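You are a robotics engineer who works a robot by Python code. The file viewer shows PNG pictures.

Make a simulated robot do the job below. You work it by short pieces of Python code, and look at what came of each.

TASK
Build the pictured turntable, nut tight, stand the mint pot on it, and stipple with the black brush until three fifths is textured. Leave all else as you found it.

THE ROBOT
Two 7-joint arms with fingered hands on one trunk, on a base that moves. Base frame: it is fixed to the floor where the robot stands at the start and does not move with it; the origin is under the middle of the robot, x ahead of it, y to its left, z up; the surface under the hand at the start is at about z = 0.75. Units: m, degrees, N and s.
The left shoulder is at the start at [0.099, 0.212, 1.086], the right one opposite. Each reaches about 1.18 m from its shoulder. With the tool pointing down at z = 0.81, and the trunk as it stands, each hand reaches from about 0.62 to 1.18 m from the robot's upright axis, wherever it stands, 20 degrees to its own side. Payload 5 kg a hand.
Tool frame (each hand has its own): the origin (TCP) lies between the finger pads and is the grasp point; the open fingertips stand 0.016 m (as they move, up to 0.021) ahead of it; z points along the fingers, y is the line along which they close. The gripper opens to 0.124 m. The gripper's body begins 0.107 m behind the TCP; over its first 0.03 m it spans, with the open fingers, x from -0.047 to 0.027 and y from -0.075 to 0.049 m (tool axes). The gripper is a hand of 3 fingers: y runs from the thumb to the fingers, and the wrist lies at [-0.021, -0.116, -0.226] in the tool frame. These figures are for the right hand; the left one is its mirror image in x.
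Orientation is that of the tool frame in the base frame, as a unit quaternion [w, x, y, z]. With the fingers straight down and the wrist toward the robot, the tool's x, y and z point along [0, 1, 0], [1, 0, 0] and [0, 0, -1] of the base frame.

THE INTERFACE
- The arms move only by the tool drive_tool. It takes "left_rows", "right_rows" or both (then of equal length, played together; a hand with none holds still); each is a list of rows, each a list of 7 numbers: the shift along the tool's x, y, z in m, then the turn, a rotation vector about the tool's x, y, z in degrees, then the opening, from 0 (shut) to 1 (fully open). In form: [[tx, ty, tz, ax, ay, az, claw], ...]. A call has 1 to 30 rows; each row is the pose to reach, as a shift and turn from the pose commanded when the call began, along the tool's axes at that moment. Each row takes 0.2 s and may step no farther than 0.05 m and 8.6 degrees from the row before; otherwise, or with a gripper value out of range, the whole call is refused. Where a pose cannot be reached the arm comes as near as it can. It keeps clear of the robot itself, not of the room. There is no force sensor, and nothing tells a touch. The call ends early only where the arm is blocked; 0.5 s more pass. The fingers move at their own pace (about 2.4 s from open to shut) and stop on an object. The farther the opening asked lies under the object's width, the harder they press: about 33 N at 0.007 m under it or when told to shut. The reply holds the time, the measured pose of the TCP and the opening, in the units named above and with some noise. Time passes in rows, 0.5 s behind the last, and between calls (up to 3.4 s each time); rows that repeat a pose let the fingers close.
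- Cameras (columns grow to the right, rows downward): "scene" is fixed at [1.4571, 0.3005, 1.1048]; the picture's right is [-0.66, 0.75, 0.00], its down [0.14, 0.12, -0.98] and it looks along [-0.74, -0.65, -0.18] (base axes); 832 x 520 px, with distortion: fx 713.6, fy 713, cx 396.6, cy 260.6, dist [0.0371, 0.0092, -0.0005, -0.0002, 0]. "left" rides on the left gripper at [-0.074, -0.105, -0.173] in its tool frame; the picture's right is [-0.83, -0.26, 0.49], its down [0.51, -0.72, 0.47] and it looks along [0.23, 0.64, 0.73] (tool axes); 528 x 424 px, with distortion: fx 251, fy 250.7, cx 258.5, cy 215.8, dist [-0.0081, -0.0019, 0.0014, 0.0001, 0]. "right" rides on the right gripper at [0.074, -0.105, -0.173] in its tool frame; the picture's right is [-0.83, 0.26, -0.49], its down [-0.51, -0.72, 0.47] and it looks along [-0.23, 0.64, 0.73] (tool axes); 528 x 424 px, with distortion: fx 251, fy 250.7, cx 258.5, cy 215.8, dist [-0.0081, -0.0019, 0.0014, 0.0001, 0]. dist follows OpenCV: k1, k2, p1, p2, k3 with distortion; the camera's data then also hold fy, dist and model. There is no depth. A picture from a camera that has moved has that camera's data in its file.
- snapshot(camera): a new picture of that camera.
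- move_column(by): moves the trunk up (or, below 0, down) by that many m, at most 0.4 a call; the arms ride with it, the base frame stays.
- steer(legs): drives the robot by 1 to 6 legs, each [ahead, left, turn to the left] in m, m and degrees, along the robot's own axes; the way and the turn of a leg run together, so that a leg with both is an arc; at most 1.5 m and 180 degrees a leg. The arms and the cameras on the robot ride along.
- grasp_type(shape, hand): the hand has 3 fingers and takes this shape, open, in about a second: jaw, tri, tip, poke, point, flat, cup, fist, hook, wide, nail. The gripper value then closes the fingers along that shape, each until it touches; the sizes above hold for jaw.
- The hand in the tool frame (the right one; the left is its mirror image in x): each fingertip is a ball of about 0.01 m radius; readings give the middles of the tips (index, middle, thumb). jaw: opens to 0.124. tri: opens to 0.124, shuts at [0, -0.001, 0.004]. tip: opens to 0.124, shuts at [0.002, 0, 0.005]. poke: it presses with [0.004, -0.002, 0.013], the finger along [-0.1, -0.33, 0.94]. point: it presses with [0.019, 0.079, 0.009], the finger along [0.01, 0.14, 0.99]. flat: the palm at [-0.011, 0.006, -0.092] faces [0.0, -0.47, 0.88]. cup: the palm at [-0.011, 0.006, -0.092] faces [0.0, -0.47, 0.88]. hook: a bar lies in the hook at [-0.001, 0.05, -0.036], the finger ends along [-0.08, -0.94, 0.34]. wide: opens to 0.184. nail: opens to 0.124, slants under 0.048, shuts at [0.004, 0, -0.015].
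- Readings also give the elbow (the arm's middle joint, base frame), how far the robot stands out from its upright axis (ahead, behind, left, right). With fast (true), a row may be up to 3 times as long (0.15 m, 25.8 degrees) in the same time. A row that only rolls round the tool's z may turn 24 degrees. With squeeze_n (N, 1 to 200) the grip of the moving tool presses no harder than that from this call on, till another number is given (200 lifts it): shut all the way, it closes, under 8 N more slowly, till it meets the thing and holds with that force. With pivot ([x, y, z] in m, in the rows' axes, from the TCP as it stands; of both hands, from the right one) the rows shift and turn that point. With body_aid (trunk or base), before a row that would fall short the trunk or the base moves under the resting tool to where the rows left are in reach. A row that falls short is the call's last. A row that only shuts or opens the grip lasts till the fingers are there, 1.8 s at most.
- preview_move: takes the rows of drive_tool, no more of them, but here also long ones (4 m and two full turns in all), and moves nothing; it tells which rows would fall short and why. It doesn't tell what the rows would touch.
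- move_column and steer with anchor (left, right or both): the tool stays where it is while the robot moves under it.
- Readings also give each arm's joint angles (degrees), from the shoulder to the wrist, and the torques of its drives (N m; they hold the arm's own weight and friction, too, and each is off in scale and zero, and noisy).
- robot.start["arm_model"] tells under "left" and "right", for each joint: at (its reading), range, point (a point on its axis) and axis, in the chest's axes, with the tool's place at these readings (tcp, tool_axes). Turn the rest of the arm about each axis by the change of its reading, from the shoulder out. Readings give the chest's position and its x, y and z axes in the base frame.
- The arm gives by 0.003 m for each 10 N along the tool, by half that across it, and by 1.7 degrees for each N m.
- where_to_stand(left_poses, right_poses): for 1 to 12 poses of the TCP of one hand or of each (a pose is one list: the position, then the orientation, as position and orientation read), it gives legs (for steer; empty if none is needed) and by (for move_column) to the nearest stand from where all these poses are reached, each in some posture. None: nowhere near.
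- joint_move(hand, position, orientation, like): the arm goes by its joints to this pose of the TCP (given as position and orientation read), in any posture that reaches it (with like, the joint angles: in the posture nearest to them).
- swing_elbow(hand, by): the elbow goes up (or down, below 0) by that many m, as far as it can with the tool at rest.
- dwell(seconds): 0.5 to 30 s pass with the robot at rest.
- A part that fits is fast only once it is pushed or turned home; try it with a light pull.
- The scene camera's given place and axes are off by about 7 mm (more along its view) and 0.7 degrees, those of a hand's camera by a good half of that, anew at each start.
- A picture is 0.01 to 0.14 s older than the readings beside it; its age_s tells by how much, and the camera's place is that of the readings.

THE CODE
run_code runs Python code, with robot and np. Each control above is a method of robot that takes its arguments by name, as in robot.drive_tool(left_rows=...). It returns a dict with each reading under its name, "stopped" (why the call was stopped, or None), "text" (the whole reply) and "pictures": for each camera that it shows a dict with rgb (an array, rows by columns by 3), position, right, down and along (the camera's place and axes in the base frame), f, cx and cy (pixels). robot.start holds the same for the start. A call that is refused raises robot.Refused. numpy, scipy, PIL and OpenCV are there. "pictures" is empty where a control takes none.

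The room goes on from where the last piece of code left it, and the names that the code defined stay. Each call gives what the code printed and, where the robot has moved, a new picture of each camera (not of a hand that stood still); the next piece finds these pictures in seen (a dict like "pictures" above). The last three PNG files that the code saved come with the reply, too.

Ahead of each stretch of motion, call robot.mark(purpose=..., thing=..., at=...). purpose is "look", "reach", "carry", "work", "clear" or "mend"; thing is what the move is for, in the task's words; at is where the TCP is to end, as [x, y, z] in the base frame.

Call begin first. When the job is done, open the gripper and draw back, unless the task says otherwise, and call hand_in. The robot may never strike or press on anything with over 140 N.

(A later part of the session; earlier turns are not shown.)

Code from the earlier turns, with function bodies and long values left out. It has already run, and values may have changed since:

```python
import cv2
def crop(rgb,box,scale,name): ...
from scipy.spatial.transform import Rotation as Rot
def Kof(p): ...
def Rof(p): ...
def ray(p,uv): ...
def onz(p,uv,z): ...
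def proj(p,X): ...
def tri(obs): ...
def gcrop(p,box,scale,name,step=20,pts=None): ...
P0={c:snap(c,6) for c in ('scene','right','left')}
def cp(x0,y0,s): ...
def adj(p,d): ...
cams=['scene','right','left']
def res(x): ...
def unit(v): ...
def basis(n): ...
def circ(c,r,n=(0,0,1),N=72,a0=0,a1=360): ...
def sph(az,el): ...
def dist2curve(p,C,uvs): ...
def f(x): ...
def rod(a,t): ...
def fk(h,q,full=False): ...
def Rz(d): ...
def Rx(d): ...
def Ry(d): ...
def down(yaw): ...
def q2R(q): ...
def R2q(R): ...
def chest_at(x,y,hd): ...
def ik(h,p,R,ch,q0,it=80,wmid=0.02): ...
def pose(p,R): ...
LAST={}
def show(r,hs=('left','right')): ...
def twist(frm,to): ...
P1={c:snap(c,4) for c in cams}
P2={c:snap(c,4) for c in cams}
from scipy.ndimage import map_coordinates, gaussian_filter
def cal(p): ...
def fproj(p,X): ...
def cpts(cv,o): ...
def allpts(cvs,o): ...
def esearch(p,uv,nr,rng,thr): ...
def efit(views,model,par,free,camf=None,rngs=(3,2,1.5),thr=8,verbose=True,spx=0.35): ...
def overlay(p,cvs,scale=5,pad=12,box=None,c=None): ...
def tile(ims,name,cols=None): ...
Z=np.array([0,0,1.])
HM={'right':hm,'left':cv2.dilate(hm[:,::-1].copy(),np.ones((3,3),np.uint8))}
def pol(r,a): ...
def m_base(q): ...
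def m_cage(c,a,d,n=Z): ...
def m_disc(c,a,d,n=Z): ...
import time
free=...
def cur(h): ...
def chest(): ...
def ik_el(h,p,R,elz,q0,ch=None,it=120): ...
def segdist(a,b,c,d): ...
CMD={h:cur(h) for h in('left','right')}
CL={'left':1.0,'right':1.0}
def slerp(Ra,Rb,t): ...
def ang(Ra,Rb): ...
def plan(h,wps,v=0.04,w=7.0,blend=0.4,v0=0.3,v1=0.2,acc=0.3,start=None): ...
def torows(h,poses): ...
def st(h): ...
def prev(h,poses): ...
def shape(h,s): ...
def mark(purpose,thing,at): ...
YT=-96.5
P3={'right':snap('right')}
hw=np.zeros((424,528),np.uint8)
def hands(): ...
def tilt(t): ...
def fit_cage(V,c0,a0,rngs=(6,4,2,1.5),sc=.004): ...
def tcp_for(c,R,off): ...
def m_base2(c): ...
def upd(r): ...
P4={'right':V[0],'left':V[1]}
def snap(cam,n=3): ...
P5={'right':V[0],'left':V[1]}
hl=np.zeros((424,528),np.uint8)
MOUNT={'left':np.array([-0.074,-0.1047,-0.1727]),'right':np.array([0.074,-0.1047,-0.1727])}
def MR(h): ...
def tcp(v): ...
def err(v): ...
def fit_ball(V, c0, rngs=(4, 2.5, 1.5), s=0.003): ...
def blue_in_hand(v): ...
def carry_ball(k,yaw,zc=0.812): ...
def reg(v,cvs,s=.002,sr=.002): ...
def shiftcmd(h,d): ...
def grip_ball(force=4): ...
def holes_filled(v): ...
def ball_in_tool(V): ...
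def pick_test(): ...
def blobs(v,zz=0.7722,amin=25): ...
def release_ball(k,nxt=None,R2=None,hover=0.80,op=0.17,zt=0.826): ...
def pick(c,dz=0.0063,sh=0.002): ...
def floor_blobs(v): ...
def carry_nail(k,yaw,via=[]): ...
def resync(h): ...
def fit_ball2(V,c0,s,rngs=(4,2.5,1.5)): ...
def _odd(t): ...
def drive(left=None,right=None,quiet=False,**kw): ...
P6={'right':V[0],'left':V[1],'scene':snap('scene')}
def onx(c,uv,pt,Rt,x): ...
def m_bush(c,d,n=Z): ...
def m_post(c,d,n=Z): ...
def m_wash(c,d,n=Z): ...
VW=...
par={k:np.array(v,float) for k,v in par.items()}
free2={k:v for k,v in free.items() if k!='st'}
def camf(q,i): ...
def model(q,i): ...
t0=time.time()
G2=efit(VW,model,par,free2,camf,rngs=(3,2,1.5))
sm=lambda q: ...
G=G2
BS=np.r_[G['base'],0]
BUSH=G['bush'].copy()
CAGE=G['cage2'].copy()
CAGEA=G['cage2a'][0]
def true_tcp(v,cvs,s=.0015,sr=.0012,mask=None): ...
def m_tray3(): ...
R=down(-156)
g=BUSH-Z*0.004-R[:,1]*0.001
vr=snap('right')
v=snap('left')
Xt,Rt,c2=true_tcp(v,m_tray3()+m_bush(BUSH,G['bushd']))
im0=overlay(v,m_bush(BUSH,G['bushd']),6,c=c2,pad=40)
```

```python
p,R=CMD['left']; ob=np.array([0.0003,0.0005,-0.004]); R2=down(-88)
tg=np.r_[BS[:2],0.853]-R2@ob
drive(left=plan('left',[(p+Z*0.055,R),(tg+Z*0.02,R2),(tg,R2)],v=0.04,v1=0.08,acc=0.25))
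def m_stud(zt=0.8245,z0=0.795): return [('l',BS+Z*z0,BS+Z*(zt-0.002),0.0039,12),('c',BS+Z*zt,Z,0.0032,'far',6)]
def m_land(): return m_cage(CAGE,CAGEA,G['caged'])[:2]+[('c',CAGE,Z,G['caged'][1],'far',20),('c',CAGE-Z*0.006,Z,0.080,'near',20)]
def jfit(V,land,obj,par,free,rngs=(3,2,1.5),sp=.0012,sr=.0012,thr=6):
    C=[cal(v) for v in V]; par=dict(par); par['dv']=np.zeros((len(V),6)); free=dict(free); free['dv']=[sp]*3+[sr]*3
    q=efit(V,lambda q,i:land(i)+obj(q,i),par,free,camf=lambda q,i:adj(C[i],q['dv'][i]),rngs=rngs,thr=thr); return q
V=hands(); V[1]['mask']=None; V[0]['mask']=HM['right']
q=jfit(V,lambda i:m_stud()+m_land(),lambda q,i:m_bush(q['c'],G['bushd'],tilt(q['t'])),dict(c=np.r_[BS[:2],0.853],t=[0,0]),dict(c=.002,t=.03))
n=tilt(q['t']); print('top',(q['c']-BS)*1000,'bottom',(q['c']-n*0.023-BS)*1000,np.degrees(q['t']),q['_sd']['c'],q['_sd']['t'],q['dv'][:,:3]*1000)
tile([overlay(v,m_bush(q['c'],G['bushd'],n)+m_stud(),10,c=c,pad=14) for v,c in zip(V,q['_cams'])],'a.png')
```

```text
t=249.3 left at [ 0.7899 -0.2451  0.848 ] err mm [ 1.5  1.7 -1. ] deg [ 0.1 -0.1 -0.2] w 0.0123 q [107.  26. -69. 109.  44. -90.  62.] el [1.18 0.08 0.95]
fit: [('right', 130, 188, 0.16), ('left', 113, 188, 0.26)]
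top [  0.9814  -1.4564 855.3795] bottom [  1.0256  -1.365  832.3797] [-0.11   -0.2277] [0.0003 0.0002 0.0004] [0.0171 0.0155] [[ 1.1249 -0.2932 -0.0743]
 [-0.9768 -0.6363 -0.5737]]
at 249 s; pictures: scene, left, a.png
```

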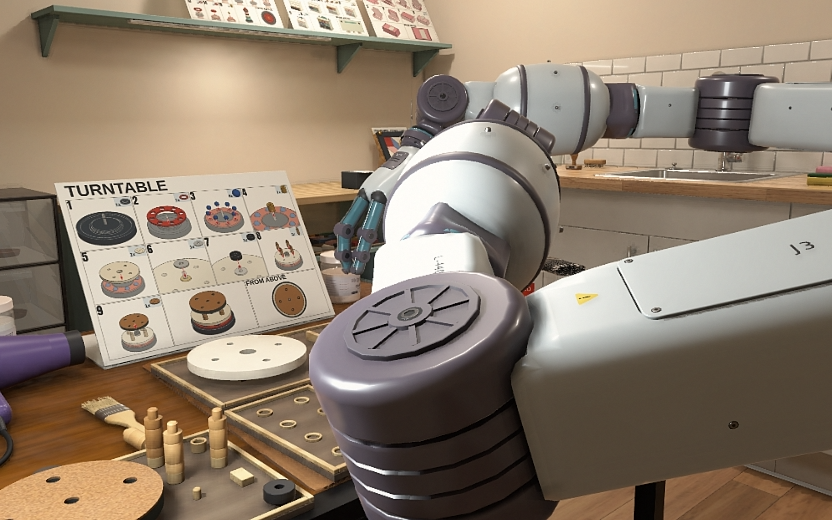

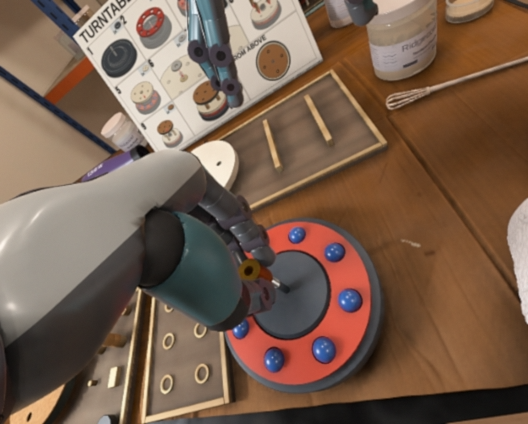

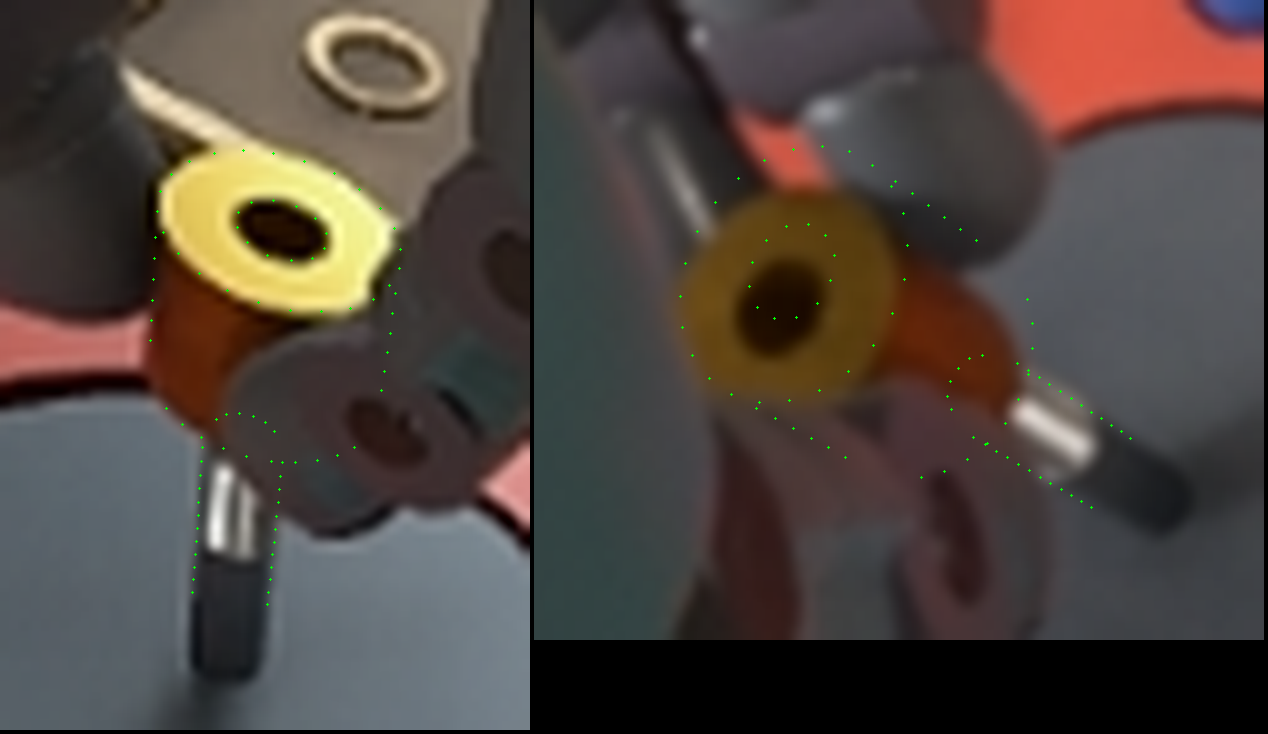

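```python
def darkc(v,uv,r=7,sign=1):
    u,w=np.round(uv).astype(int); a=v['rgb'][w-r:w+r+1,u-r:u+r+1].astype(float).sum(2)*sign; a=gaussian_filter(a,0.5)
    k=np.unravel_index(gaussian_filter(a,1.5)[2:-2,2:-2].argmin(),(2*r-3,2*r-3)); k=(k[0]+2,k[1]+2)
    th=(a[k]+np.median(a))/2; n,lab=cv2.connectedComponents((a<th).astype(np.uint8)); ys,xs=np.nonzero(lab==lab[k]); return np.array([xs.mean()+u-r,ys.mean()+w-r])
def regs(V,land,rngs=(4,2.5,1.5)):
    return jfit(V,land,lambda q,i:[],{},{},rngs=rngs)
q0=regs(V,lambda i:m_stud()+m_land()); print(q0['dv'][:,:3]*1000)
uv=[darkc(v,fproj(c,q['c'][None])[0]+o) for v,c,o in zip(V,q0['_cams'],([0,0],[-1,3]))]
X,e=tri(list(zip(q0['_cams'],uv))); print((X-BS)*1000,e)
def jfit2(V,C,land,obj,par,free,rngs=(2,1.5,1.2),sp=.0008,sr=.001,thr=6):
    par=dict(par); par['dv']=np.zeros((len(V),6)); free=dict(free); free['dv']=[sp]*3+[sr]*3
    return efit(V,lambda q,i:land(i)+obj(q,i),par,free,camf=lambda q,i:adj(C[i],q['dv'][i]),rngs=rngs,thr=thr)
q=jfit2(V,q0['_cams'],lambda i:m_stud()+m_land(),lambda q,i:m_bush(q['c'],G['bushd'],tilt(q['t'])),dict(c=X,t=[0,0]),dict(c=.002,t=.04))
n=tilt(q['t']); print('top',(q['c']-BS)*1000,'bottom',(q['c']-n*0.023-BS)*1000,np.degrees(q['t']),q['_sd']['c'],q['_sd']['t'])
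tile([overlay(v,m_bush(q['c'],G['bushd'],n)+m_stud(),10,c=c,pad=14) for v,c in zip(V,q['_cams'])],'a.png')
tile([overlay(v,m_land()+m_stud(),750,c=c,pad=14) for v,c in zip(V,q['_cams'])],'b.png')
```

```text
fit: [('right', 90, 130, 0.16), ('left', 84, 130, 0.2)]
[[ 1.1756 -0.3336 -0.1185]
 [-0.9641 -0.6575 -0.5655]]
[  3.7669  -0.3055 852.6683] [array([ 0.1, -0.1]), array([0.2, 0. ])]
fit: [('right', 126, 188, 0.13), ('left', 117, 188, 0.15)]
top [  4.1038  -0.442  852.6031] bottom [  4.4749   0.3132 829.6185] [-0.9249 -1.8827] [0.0002 0.0002 0.0003] [0.0144 0.0179]
at 249 s; pictures: a.png, b.png
```

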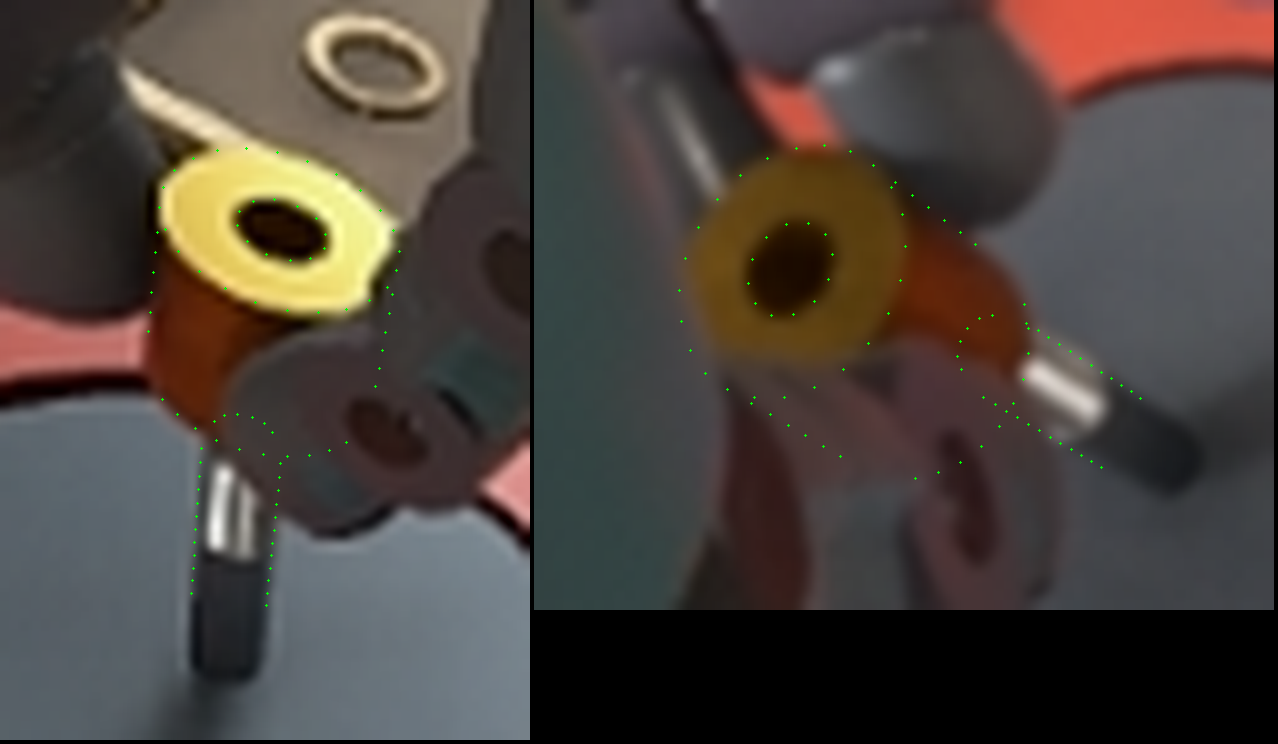

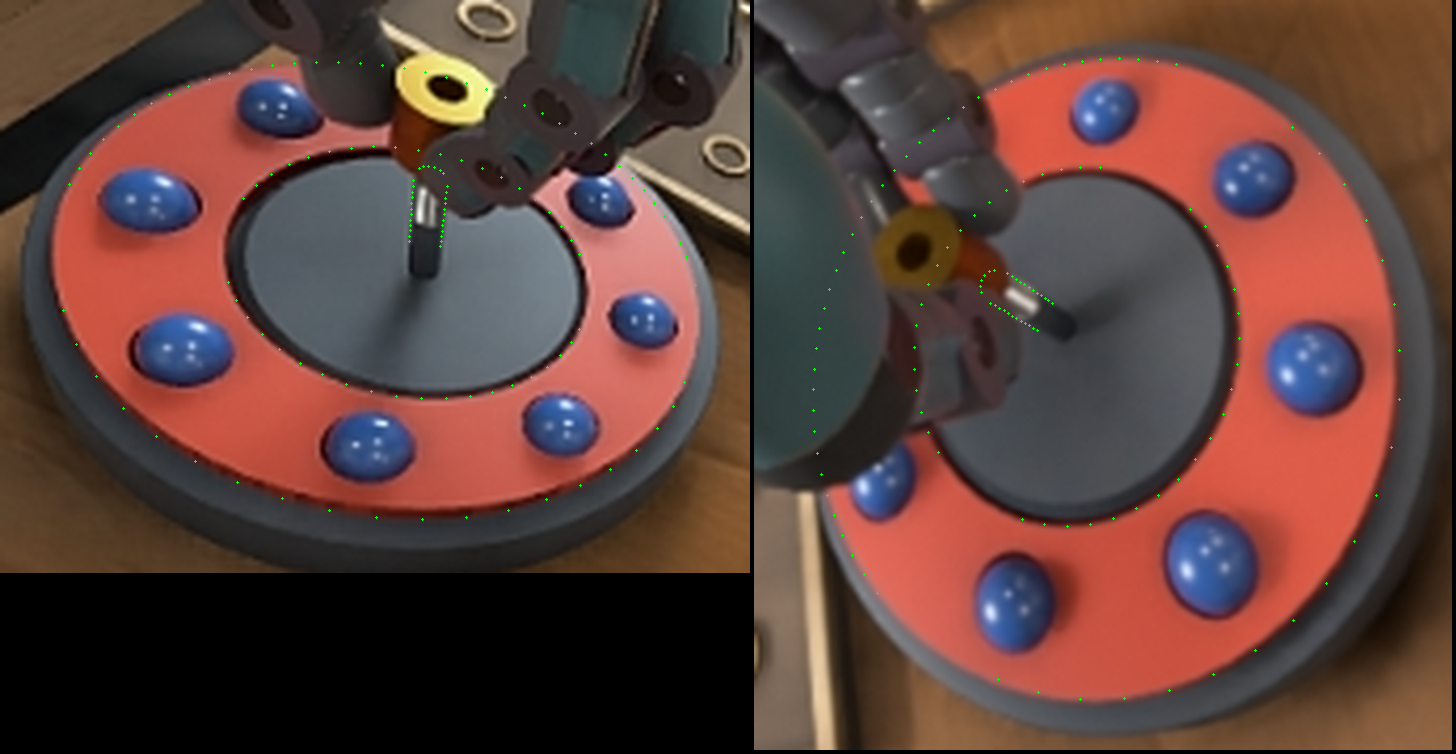

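```python
def meas_bush(X0,zs=0.795):
    V=hands(); V[0]['mask']=HM['right']
    q0=regs(V,lambda i:m_stud()+m_land())
    uv=[darkc(v,fproj(c,np.array(X0)[None])[0]) for v,c in zip(V,q0['_cams'])]
    X,e=tri(list(zip(q0['_cams'],uv)))
    q=jfit2(V,q0['_cams'],lambda i:m_stud()+m_land(),lambda q,i:m_bush(q['c'],G['bushd'],tilt(q['t'])),dict(c=X,t=[0,0]),dict(c=.002,t=.04))
    n=tilt(q['t']); print('tri',((X-BS)*1000).round(1),'top',((q['c']-BS)*1000).round(1),'bottom',((q['c']-n*0.023-BS)*1000).round(1),np.degrees(q['t']).round(1)); err(V[1])
    tile([overlay(v,m_bush(q['c'],G['bushd'],n)+m_stud(),10,c=c,pad=14) for v,c in zip(V,q['_cams'])],'a.png'); return q
def nudge(h,d,n=2,**kw):
    p,R=CMD[h]; d=np.array(d,float); return drive(**{h:[(p+d*(i+1)/n,R,CL[h]) for i in range(n)]},quiet=True,**kw)
nudge('left',[-0.0042,0.0,-0.0027])
q=meas_bush(BS+Z*0.850)
```

```text
fit: [('right', 90, 130, 0.17), ('left', 80, 130, 0.17)]
fit: [('right', 133, 188, 0.14), ('left', 114, 188, 0.14)]
tri [  0.6  -0.8 849.9] top [  0.6  -0.7 850. ] bottom [  0.6  -0.  827. ] [-0.1 -1.8]
left tcp [ 0.7877 -0.2464  0.8459] - cmd mm [ 3.6  0.4 -0.4] deg [ 0.03 -0.08 -0.12]
at 252 s; pictures: scene, left, a.png
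```

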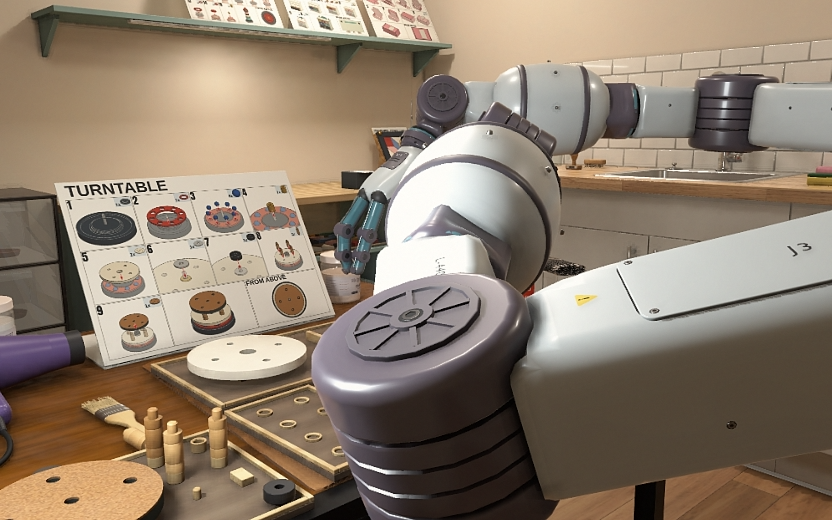

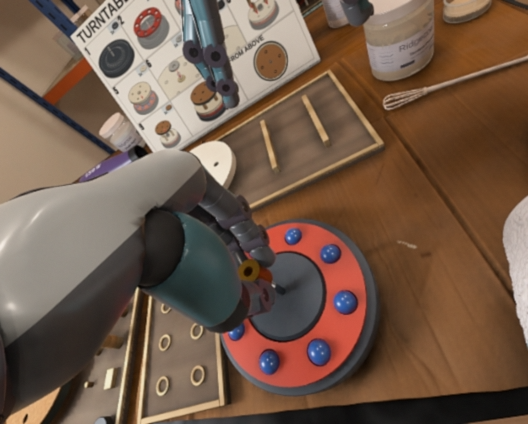

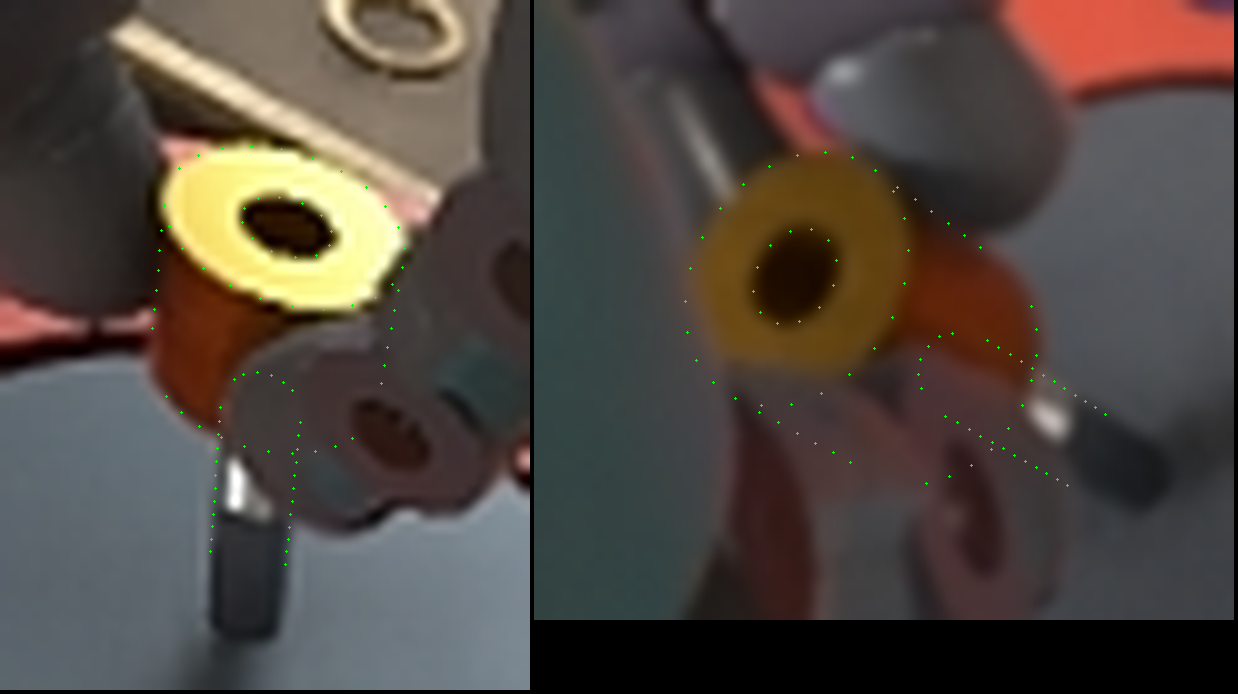

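```python
shiftcmd('left',[0.003,0,0])
p,R=CMD['left']; p=p+[-0.0006,0.0002,0]
drive(left=[(p,R,0),(p-Z*0.002,R,0),(p-Z*0.004,R,0),(p-Z*0.007,R,0)],quiet=True)
q=meas_bush(BS+Z*0.844)
```

```text
fit: [('right', 81, 130, 0.14), ('left', 87, 130, 0.2)]
fit: [('right', 127, 188, 0.13), ('left', 111, 188, 0.17)]
tri [ -1.3  -0.5 843.7] top [ -1.2  -0.5 843.7] bottom [ -0.6   0.1 820.7] [-1.5 -1.4]
left tcp [ 0.7861 -0.246   0.8387] - cmd mm [-0.4  0.6 -0.6] deg [ 0.21 -0.01 -0.22]
at 256 s; pictures: scene, left, a.png
```

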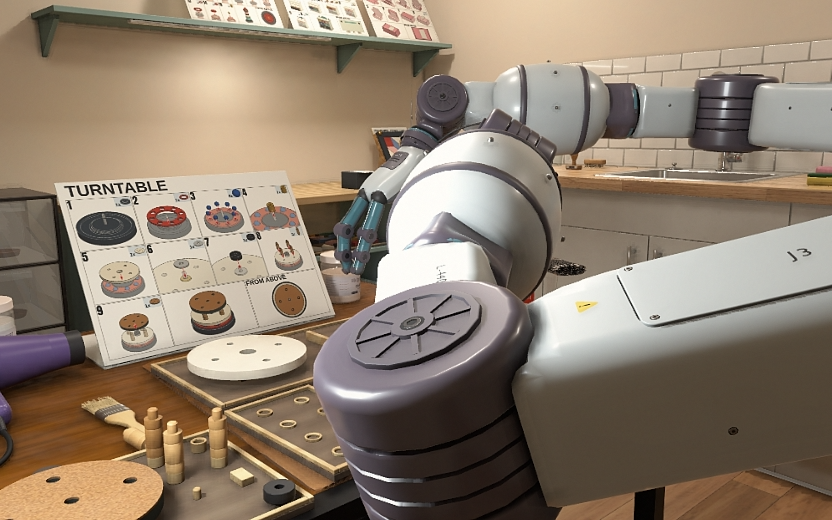

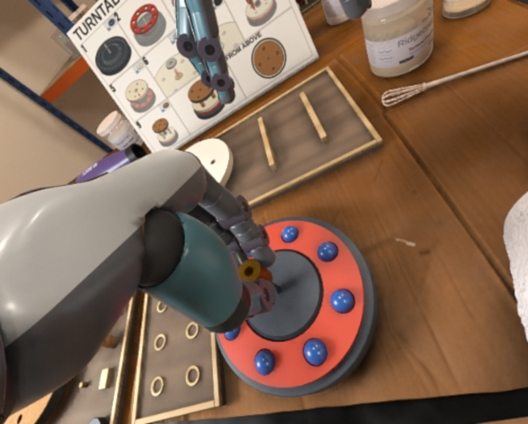

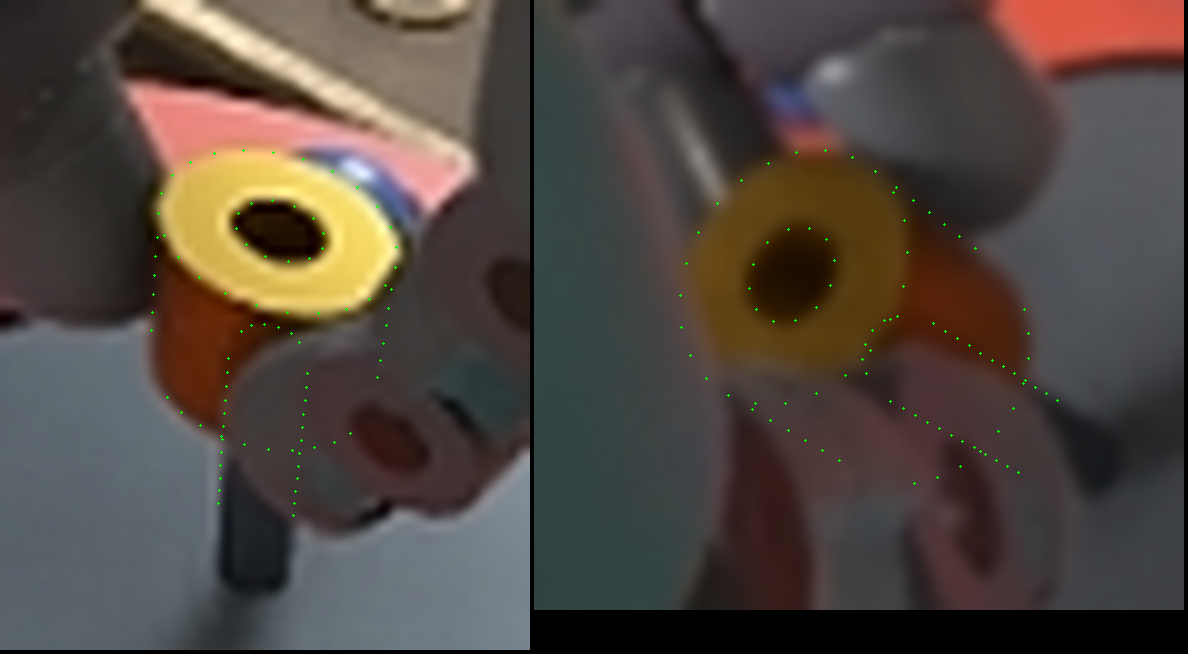

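```python
p,R=CMD['left']; mark('work','brass bush',p-Z*0.037)
drive(left=plan('left',[(p+[0.0007,0.0002,-0.005],R),(p+[0.0007,0.0002,-0.0375],R)],v=0.006,v1=0.3),quiet=True)
V=hands(); V[0]['mask']=HM['right']; err(V[1])
q0=regs(V,lambda i:m_stud(z0=0.81)+m_land())
q=jfit2(V,q0['_cams'],lambda i:m_stud(z0=0.81)+m_land(),lambda q,i:m_bush(q['c'],G['bushd'])[:1],dict(c=BS+Z*0.808),dict(c=[.0003,.0003,.003]),rngs=(3,2,1.5)); print(q['c'])
tile([overlay(v,m_bush(q['c'],G['bushd'])+m_stud(),10,c=c,pad=14) for v,c in zip(V,q['_cams'])],'a.png')
```

```text
left tcp [ 0.7868 -0.2451  0.8021] - cmd mm [-0.4  1.2  0.3] deg [ 0.09 -0.02 -0.19]
fit: [('right', 93, 130, 0.21), ('left', 81, 130, 0.18)]
fit: [('right', 115, 154, 0.19), ('left', 100, 154, 0.19)]
[ 0.7885 -0.2471  0.8071]
at 258 s; pictures: scene, left, a.png
```

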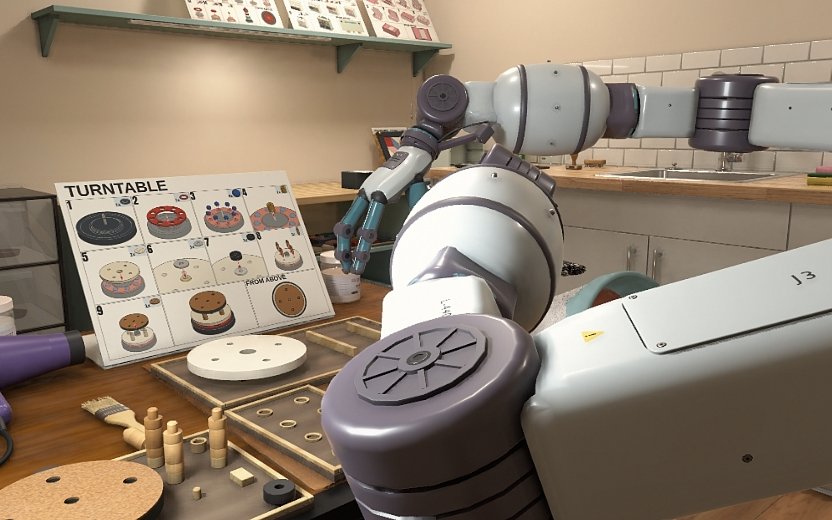

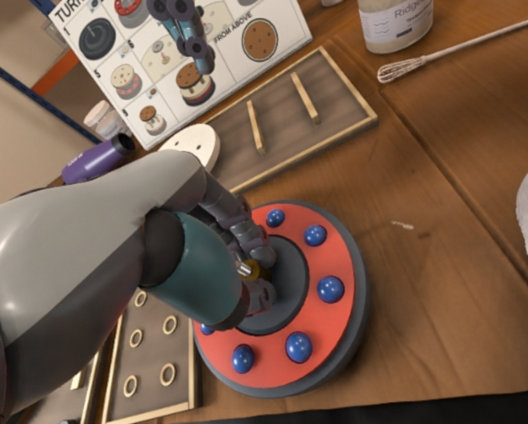

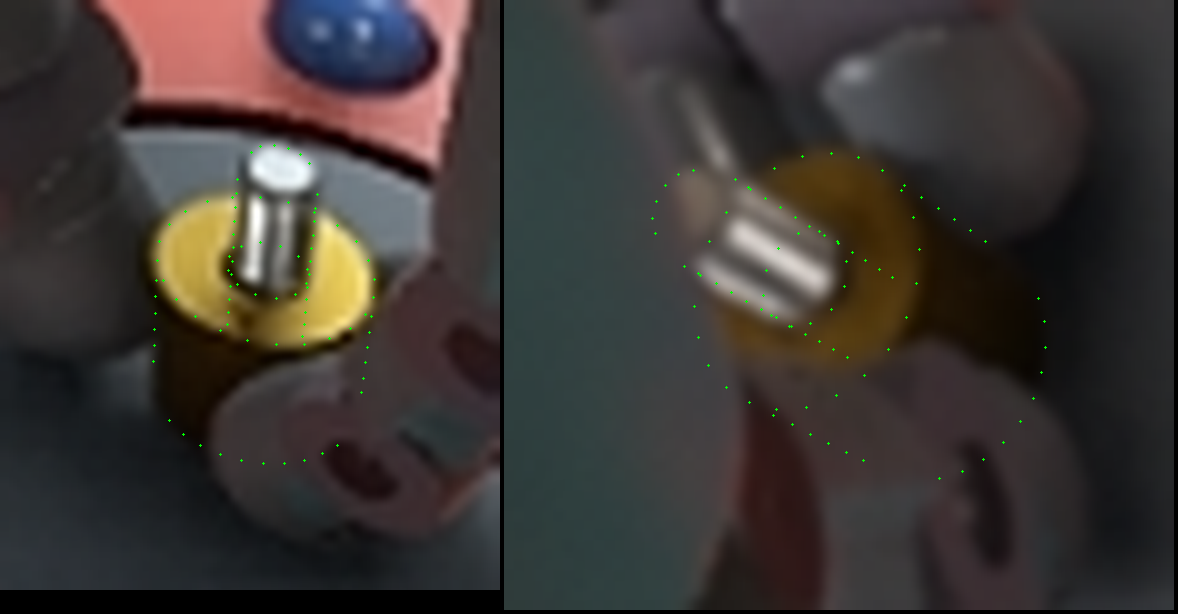

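```python
p,R=CMD['left']; WH=G['white'].copy()
mark('clear','brass bush',p+Z*0.06)
drive(left=[(p,R,0.22)],quiet=True,squeeze_n=30)
mark('reach','white platter',[WH[0],WH[1],0.774])
Rw=down(YT)
drive(left=plan('left',[(p+Z*0.06,R,0.3),((WH[0],WH[1]+0.03,0.865),Rw,1.0)],v=0.04),quiet=True)
shape('left','wide')
g=np.r_[WH[:2],0.774]-Rw[:,0]*0.002
r=drive(left=plan('left',[(g+Z*0.04,Rw,0.97)],v=0.03,v1=0.2)); print(r['left_fingertips'])
hwl=cv2.dilate(np.roll(hw[:,::-1].copy(),-8,1),np.ones((9,9),np.uint8))
V=hands(); V[1]['mask']=hwl; V[0]['mask']=HM['right']
Xt,Rt,c2=true_tcp(V[1],m_disc(WH,G['whitea'][0],G['whited'])+[('c',WH,Z,0.082,'all',60)])
tile([overlay(V[1],m_disc(WH,G['whitea'][0],G['whited']),700,c=c2,pad=30),overlay(V[0],m_bush(BS+Z*0.8071,G['bushd']),8,pad=30)],'a.png')
```

```text
left wide 0.1834 [[-0.0085, 0.0998, -0.0176], [0.0159, 0.099, -0.0177], [0.0002, -0.1018, -0.018]]
t=265.2 left at [ 0.8753 -0.5024  0.8128] err mm [-2.2  1.4 -1.2] deg [ 0.1  0.1 -0.3] w 0.1775 q [112.  12. -67.  56.  54. -64.  22.] el [1.08 0.02 0.98]
[[-0.0101, 0.0988, -0.0156], [0.0159, 0.0989, -0.015], [-0.0001, -0.0989, -0.0171]]
left true-cmd mm [-1.1  0.1 -0.5] deg [ 0.06 -0.01 -0.34]
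at 265 s; pictures: scene, left, a.png
```

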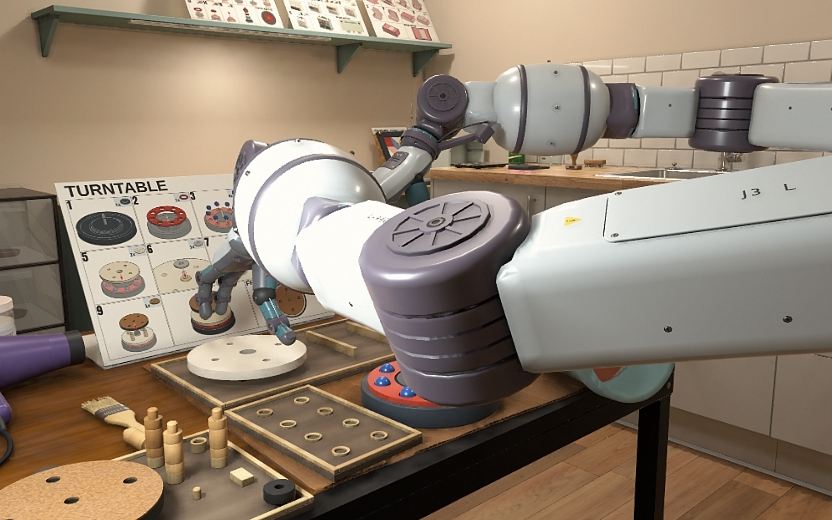

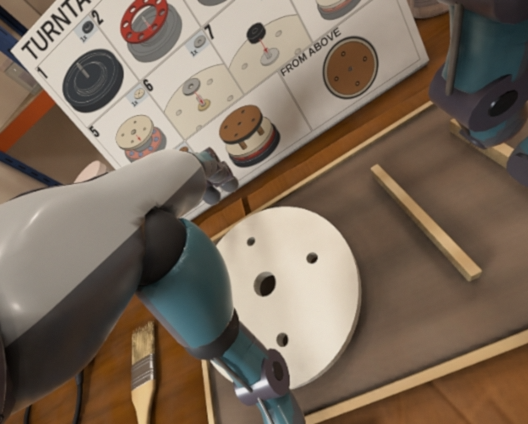

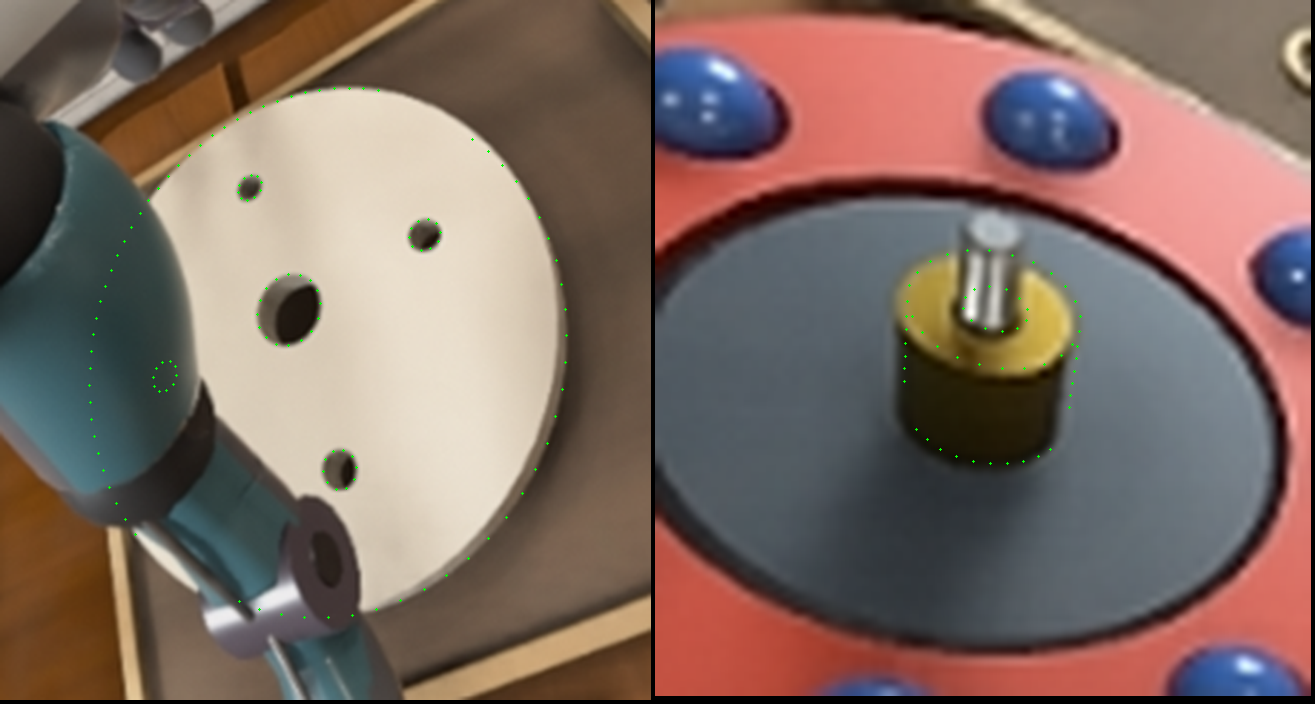

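```python
shiftcmd('left',[-0.001,0.0003,-0.0005])
r=drive(left=plan('left',[(g,Rw,0.94)],v=0.018,v1=0.2)+[(g,Rw,0.78)],squeeze_n=20,quiet=True); print(r['left_fingertips'],r['left_width'])
mark('carry','white platter',[BS[0],BS[1],0.792])
r=drive(left=plan('left',[(g+Z*0.02,Rw)],v=0.01),quiet=True); print(r['left_fingertips'],r['left_width'])
V=hands(); V[1]['mask']=hwl; V[0]['mask']=HM['right']
def fit_disc(V,c0,a0,d,rngs=(6,4,2,1.5),C=None):
    q=efit(V,lambda q,i:m_disc(q['c'],q['a'][0],d,tilt(q['t'])),dict(c=c0,a=[a0],t=[0,0]),dict(c=.004,a=3,t=.03),rngs=rngs,camf=(lambda q,i:C[i]) if C else None)
    print('disc',q['c'],q['a'],'tilt deg',np.degrees(q['t']),q['_sd']['c']); return q
q=fit_disc(V[1:],WH+Z*0.02,-6.6,G['whited']); pt,Rt=tcp(V[1]); ow=Rt.T@(q['c']-pt); nw=Rt.T@tilt(q['t']); print(ow,nw)
tile([overlay(v,m_disc(q['c'],q['a'][0],G['whited'],tilt(q['t'])),700,pad=30) for v in V],'a.png')
```

```text
[[-0.009, 0.0876, -0.0079], [0.0156, 0.0885, -0.0068], [0.0005, -0.095, -0.0122]] 0.1652
[[-0.0093, 0.0767, -0.0011], [0.016, 0.08, -0.0017], [-0.0005, -0.0779, -0.0026]] 0.1486
fit: [('left', 18, 126, 0.48)]
disc [ 0.8799 -0.5043  0.8083] [-6.5449] tilt deg [-0.3628  0.4322] [0.0006 0.0003 0.0007]
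[ 0.0045 -0.0008 -0.013 ] [-0.0067 -0.0053 -1.    ]
at 271 s; pictures: scene, left, a.png
```

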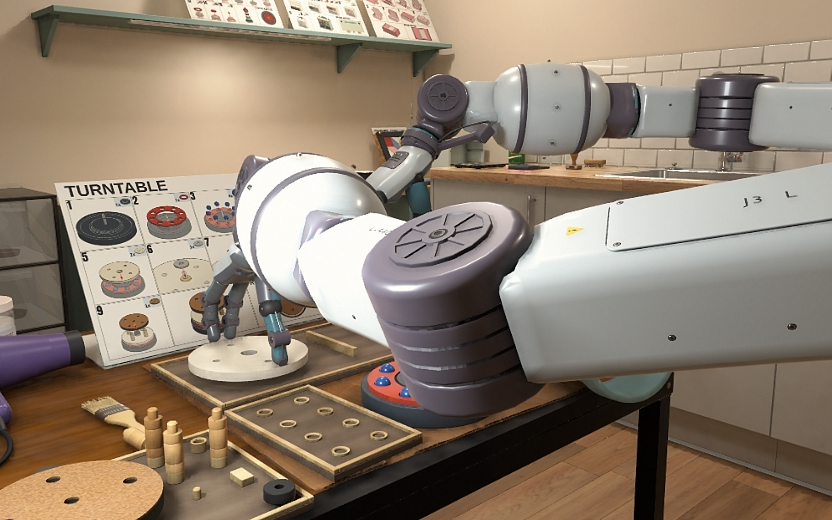

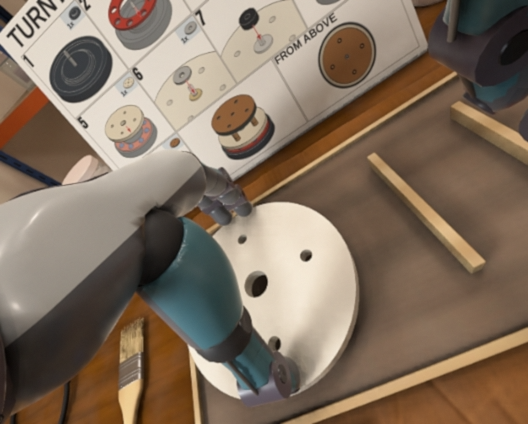

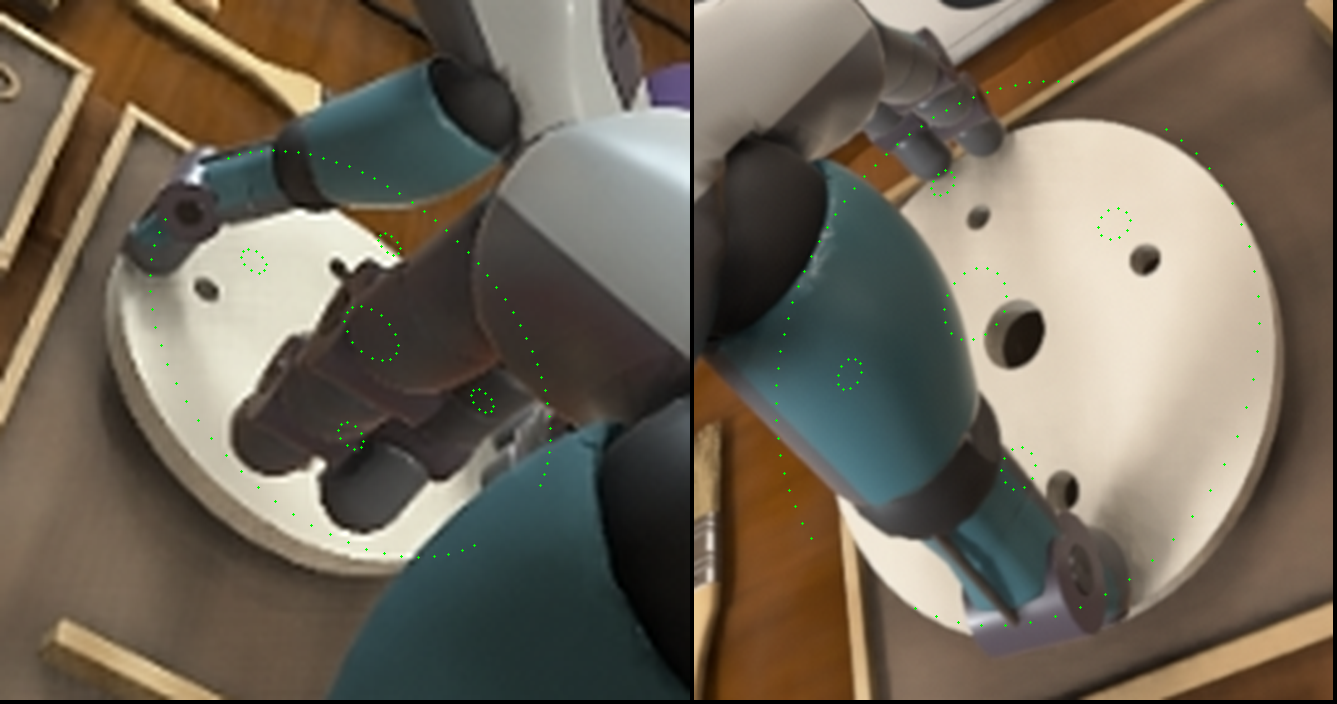

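```python
def pair(c,az,roll=25,d=0.068,zc=None,tipx=0.003):
    """both hands on a disc with centre c; az = direction from right hand to left hand; returns TCP poses so that the tips' mid-point is d from the axis"""
    u=pol(1,az); out={}
    for h,s in(('left',1),('right',-1)):
        R=down(az-90)@Ry(-s*roll); mid=np.array([-s*tipx,0,0.0035]); out[h]=(np.array(c)+s*d*u-R@mid,R)
    return out
pp=pair(np.r_[WH[:2],0.7755],-6.5)
for h in pp: print(h,pp[h][0],'z axis',pp[h][1][:,2],'cam',pp[h][0]+pp[h][1]@MOUNT[h])
Q0=np.array([112,25,-75,80,45,-75,50.])
for nm,c,az in [('white',np.r_[WH[:2],0.7755],-6.5),('base',np.r_[BS[:2],0.794],-6.5),('base',np.r_[BS[:2],0.86],10),('cork',np.r_[G['cork'][:2],0.773],-6.5),('cork',np.r_[G['cork'][:2],0.773],20)]:
    pp=pair(c,az)
    for h in pp:
        q,e,m,el=ik(h,*pp[h],chest(),Q0); print(nm,az,h,q.round(0),round(e,4),round(m),el.round(2))
def jpath(h,qa,qb):
    cpn,cR=chest(); P=np.array([cR@fk(h,qa+(qb-qa)*t)[0]+cpn for t in np.linspace(0,1,21)]); a,b=P[0],P[-1]
    t=np.clip((P-a)@(b-a)/max(1e-9,(b-a)@(b-a)),0,1); return np.linalg.norm(P-(a+t[:,None]*(b-a)),axis=1).max(),P[:,2].min()-min(a[2],b[2]),P
qr=np.array(LAST['right_joint angles'])
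for A in [(0.55,-0.3,1.05),(0.42,-0.18,1.05),(0.3,-0.1,1.05)]:
    for B in [A,(0.6,-0.3,1.05),(0.76,-0.45,1.0)]:
        qa,ea,ma,_=ik_el('right',A,down(-50),1.2,qr); qb,eb,mb,_=ik_el('right',B,down(-70),1.0,Q0)
        dv,sk,P=jpath('right',qa,qb); print(A,B,qa.round(0),qb.round(0),round(dv,2),round(sk,2))
```

```text
left [ 0.9512 -0.5122  0.7774] z axis [-0.4199  0.0478 -0.9063] cam [ 0.9689 -0.4089  0.9652]
right [ 0.8077 -0.4959  0.7774] z axis [ 0.4199 -0.0478 -0.9063] cam [ 0.8137 -0.3912  0.9652]
white -6.5 left [107.  14. -53.  40.  78. -58.   2.] 0.0 37 [1.1  0.03 0.95]
white -6.5 right [101.  29. -61.  76.  42. -61.  71.] 0.0 52 [ 0.38 -0.07  0.92]
base -6.5 left [ 97.  41. -63. 105.  64. -58.  47.] 0.0 39 [1.27 0.18 0.91]
base -6.5 right [ 92.  53. -63. 124.  38. -74.  94.] 0.0 20 [0.2  0.02 0.93]
base 10 left [103.  43. -65. 115.  53. -68.  74.] 0.0 29 [1.28 0.18 0.96]
base 10 right [ 99.  55. -61. 118.  57. -65.  71.] 0.0 26 [0.19 0.01 0.97]
cork -6.5 left [ 95.  48. -44.  59.  94. -68. -14.] 0.0 47 [1.3  0.23 0.93]
cork -6.5 right [104.   1. -73.  77.  26. -77.  99.] 0.0 24 [ 0.62 -0.07  0.91]
cork 20 left [ 91.  61. -54.  83.  78. -49.  31.] 0.0 61 [1.35 0.32 0.96]
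cork 20 right [106.   4. -71.  68.  46. -57.  65.] 0.0 27 [ 0.6  -0.08  0.93]
(0.55, -0.3, 1.05) (0.55, -0.3, 1.05) [-24. 116.  75. 105.  97. -62.  14.] [104.  52. -36. 109.  64. -99.  32.] 0.31 -0.08
(0.55, -0.3, 1.05) (0.6, -0.3, 1.05) [-24. 116.  75. 105.  97. -62.  14.] [ 107.   48.  -38.  109.   62. -100.   35.] 0.32 -0.1
(0.55, -0.3, 1.05) (0.76, -0.45, 1.0) [-24. 116.  75. 105.  97. -62.  14.] [112.  26. -46.  80.  47. -91.  28.] 0.43 -0.19
(0.42, -0.18, 1.05) (0.42, -0.18, 1.05) [ 36. 102.  17. 119. 106. -61.   5.] [ 81.  71. -10. 124.  78. -97.  30.] 0.04 -0.01
(0.42, -0.18, 1.05) (0.6, -0.3, 1.05) [ 36. 102.  17. 119. 106. -61.   5.] [ 107.   48.  -38.  109.   62. -100.   35.] 0.09 -0.07
(0.42, -0.18, 1.05) (0.76, -0.45, 1.0) [ 36. 102.  17. 119. 106. -61.   5.] [112.  26. -46.  80.  47. -91.  28.] 0.19 -0.09
(0.3, -0.1, 1.05) (0.3, -0.1, 1.05) [-63.  76. 123. 121. 110. -73.  -8.] [167. 102. -97. 126.  92. -86.  18.] 0.11 -0.02
(0.3, -0.1, 1.05) (0.6, -0.3, 1.05) [-63.  76. 123. 121. 110. -73.  -8.] [ 107.   48.  -38.  109.   62. -100.   35.] 0.17 -0.15
(0.3, -0.1, 1.05) (0.76, -0.45, 1.0) [-63.  76. 123. 121. 110. -73.  -8.] [112.  26. -46.  80.  47. -91.  28.] 0.33 -0.26
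at 271 s; pictures: none, as the robot has not moved
```

```python
pp=pair(np.r_[WH[:2],0.7755],-6.5)
mark('mend','white platter',pp['left'][0])
p,R=CMD['left']; pr,Rr=CMD['right']
pll=plan('left',[(p+Z*0.03,R,1.0),(pp['left'][0]+[0.01,0,0.075],pp['left'][1],1.0)],v=0.03)
plr=plan('right',[(pr+[-0.03,0.03,0.12],Rr),((0.42,-0.18,1.08),down(-50))],v=0.048)
prev('right',plr)
drive(left=pll,right=plr,squeeze_n=30)
B=np.array([0.64,-0.35,1.05]); RB=down(-75)@Ry(10)
qb,eb,mb,pts=ik_el('right',B,RB,1.2,np.array([130,40,-90,105,70,-80,50.])); print(qb.round(0),eb,mb,pts[3])
print(jpath('right',np.array(LAST['right_joint angles']),qb))
```

```text
every row is in reach
right fingertips at the last pose, as now bent (base frame): [[0.473, -0.228, 1.076], [0.455, -0.244, 1.076], [0.374, -0.123, 1.078]]
t=274.5 left at [ 0.9583 -0.5106  0.8518] err mm [-2.9  1.6 -0.6] deg [ 0.3 -0.1 -0. ] w 0.184 q [111.  16. -52.  43.  77. -63.   6.] el [1.11 0.03 0.99]
t=274.5 right at [ 0.4191 -0.1798  1.0786] err mm [-0.9  0.2 -1.4] deg [0.  0.3 0.1] w 0.1144 q [-21.  96.  85. 117. 101. -76.   8.] el [0.05 0.19 1.13]
[149.  54. -98. 100.  85. -65.  50.] 6.987956565503687e-12 20.883856019163176 [0.1985 0.0046 1.2   ]
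(np.float64(0.11900330766714638), np.float64(-0.0765988616432205), array([[ 0.4195, -0.1804,  1.0792],
       [ 0.3955, -0.1852,  1.0749],
       [ 0.3743, -0.1896,  1.068 ],
       [ 0.3573, -0.1942,  1.0584],
       [ 0.3455, -0.1995,  1.0467],
       [ 0.3398, -0.2061,  1.0335],
       [ 0.3408, -0.2142,  1.0196],
       [ 0.3487, -0.2239,  1.0062],
       [ 0.3634, -0.235 ,  0.9941],
       [ 0.3842, -0.247 ,  0.9843],
       [ 0.4105, -0.2593,  0.9775],
       [ 0.4409, -0.2713,  0.9738],
       [ 0.474 , -0.2825,  0.9734],
       [ 0.5082, -0.2924,  0.9759],
       [ 0.5418, -0.301 ,  0.9809],
       [ 0.573 , -0.3085,  0.988 ],
       [ 0.6003, -0.3153,  0.9966],
       [ 0.6219, -0.3222,  1.0067],
       [ 0.6365, -0.3299,  1.0185],
       [ 0.6429, -0.3391,  1.0326],
       [ 0.64  , -0.3501,  1.05  ]]))
at 274 s; pictures: scene, right, left
```

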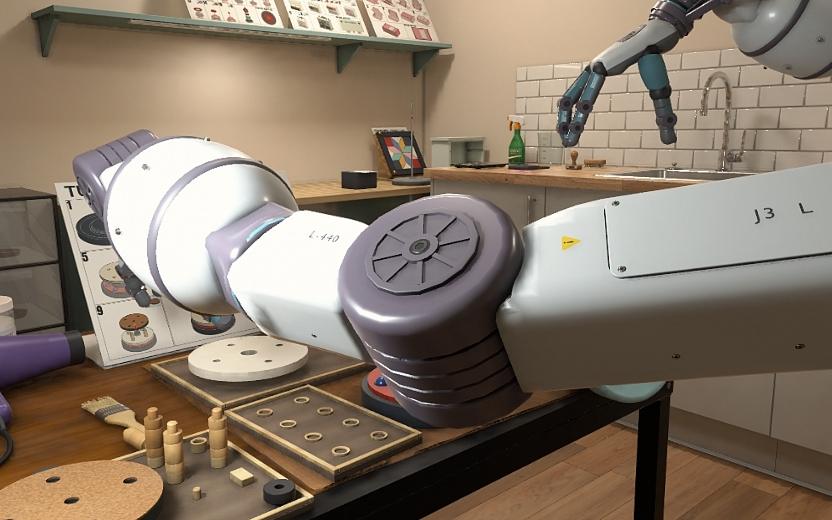

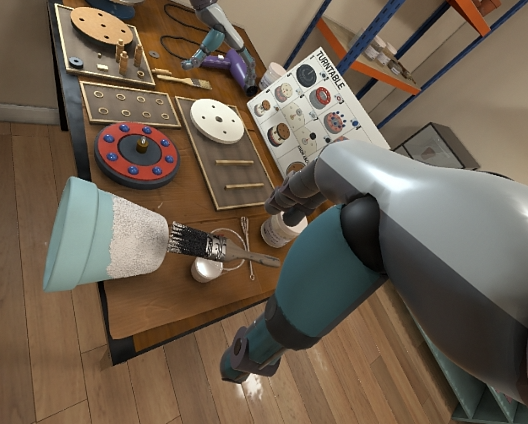

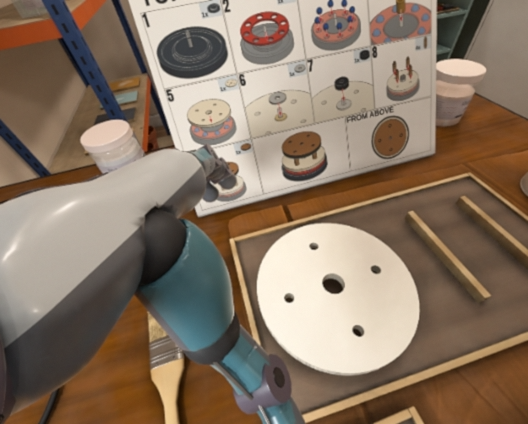

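```python
P7={'right':snap('right',4),'left':snap('left',4)}
def jmove(h,p,R,like):
    r=upd(robot.joint_move(hand=h,position=[float(a) for a in p],orientation=R2q(R),like=[float(a) for a in like])); CMD[h]=(np.array(p,float),R); print(_odd(r['text'])); st(h); return r
mark('reach','white platter',pp['right'][0])
try: r=jmove('right',B,RB,qb)
except robot.Refused as e: print('refused',e)
```

```text
[]
t=287.4 right at [ 0.6403 -0.3491  1.0511] err mm [0.3 0.9 1.1] deg [ 0.1 -0.4  0.3] w 0.1144 q [146.  55. -95. 100.  84. -66.  49.] el [0.2  0.   1.19]
at 287 s; pictures: scene, right
```

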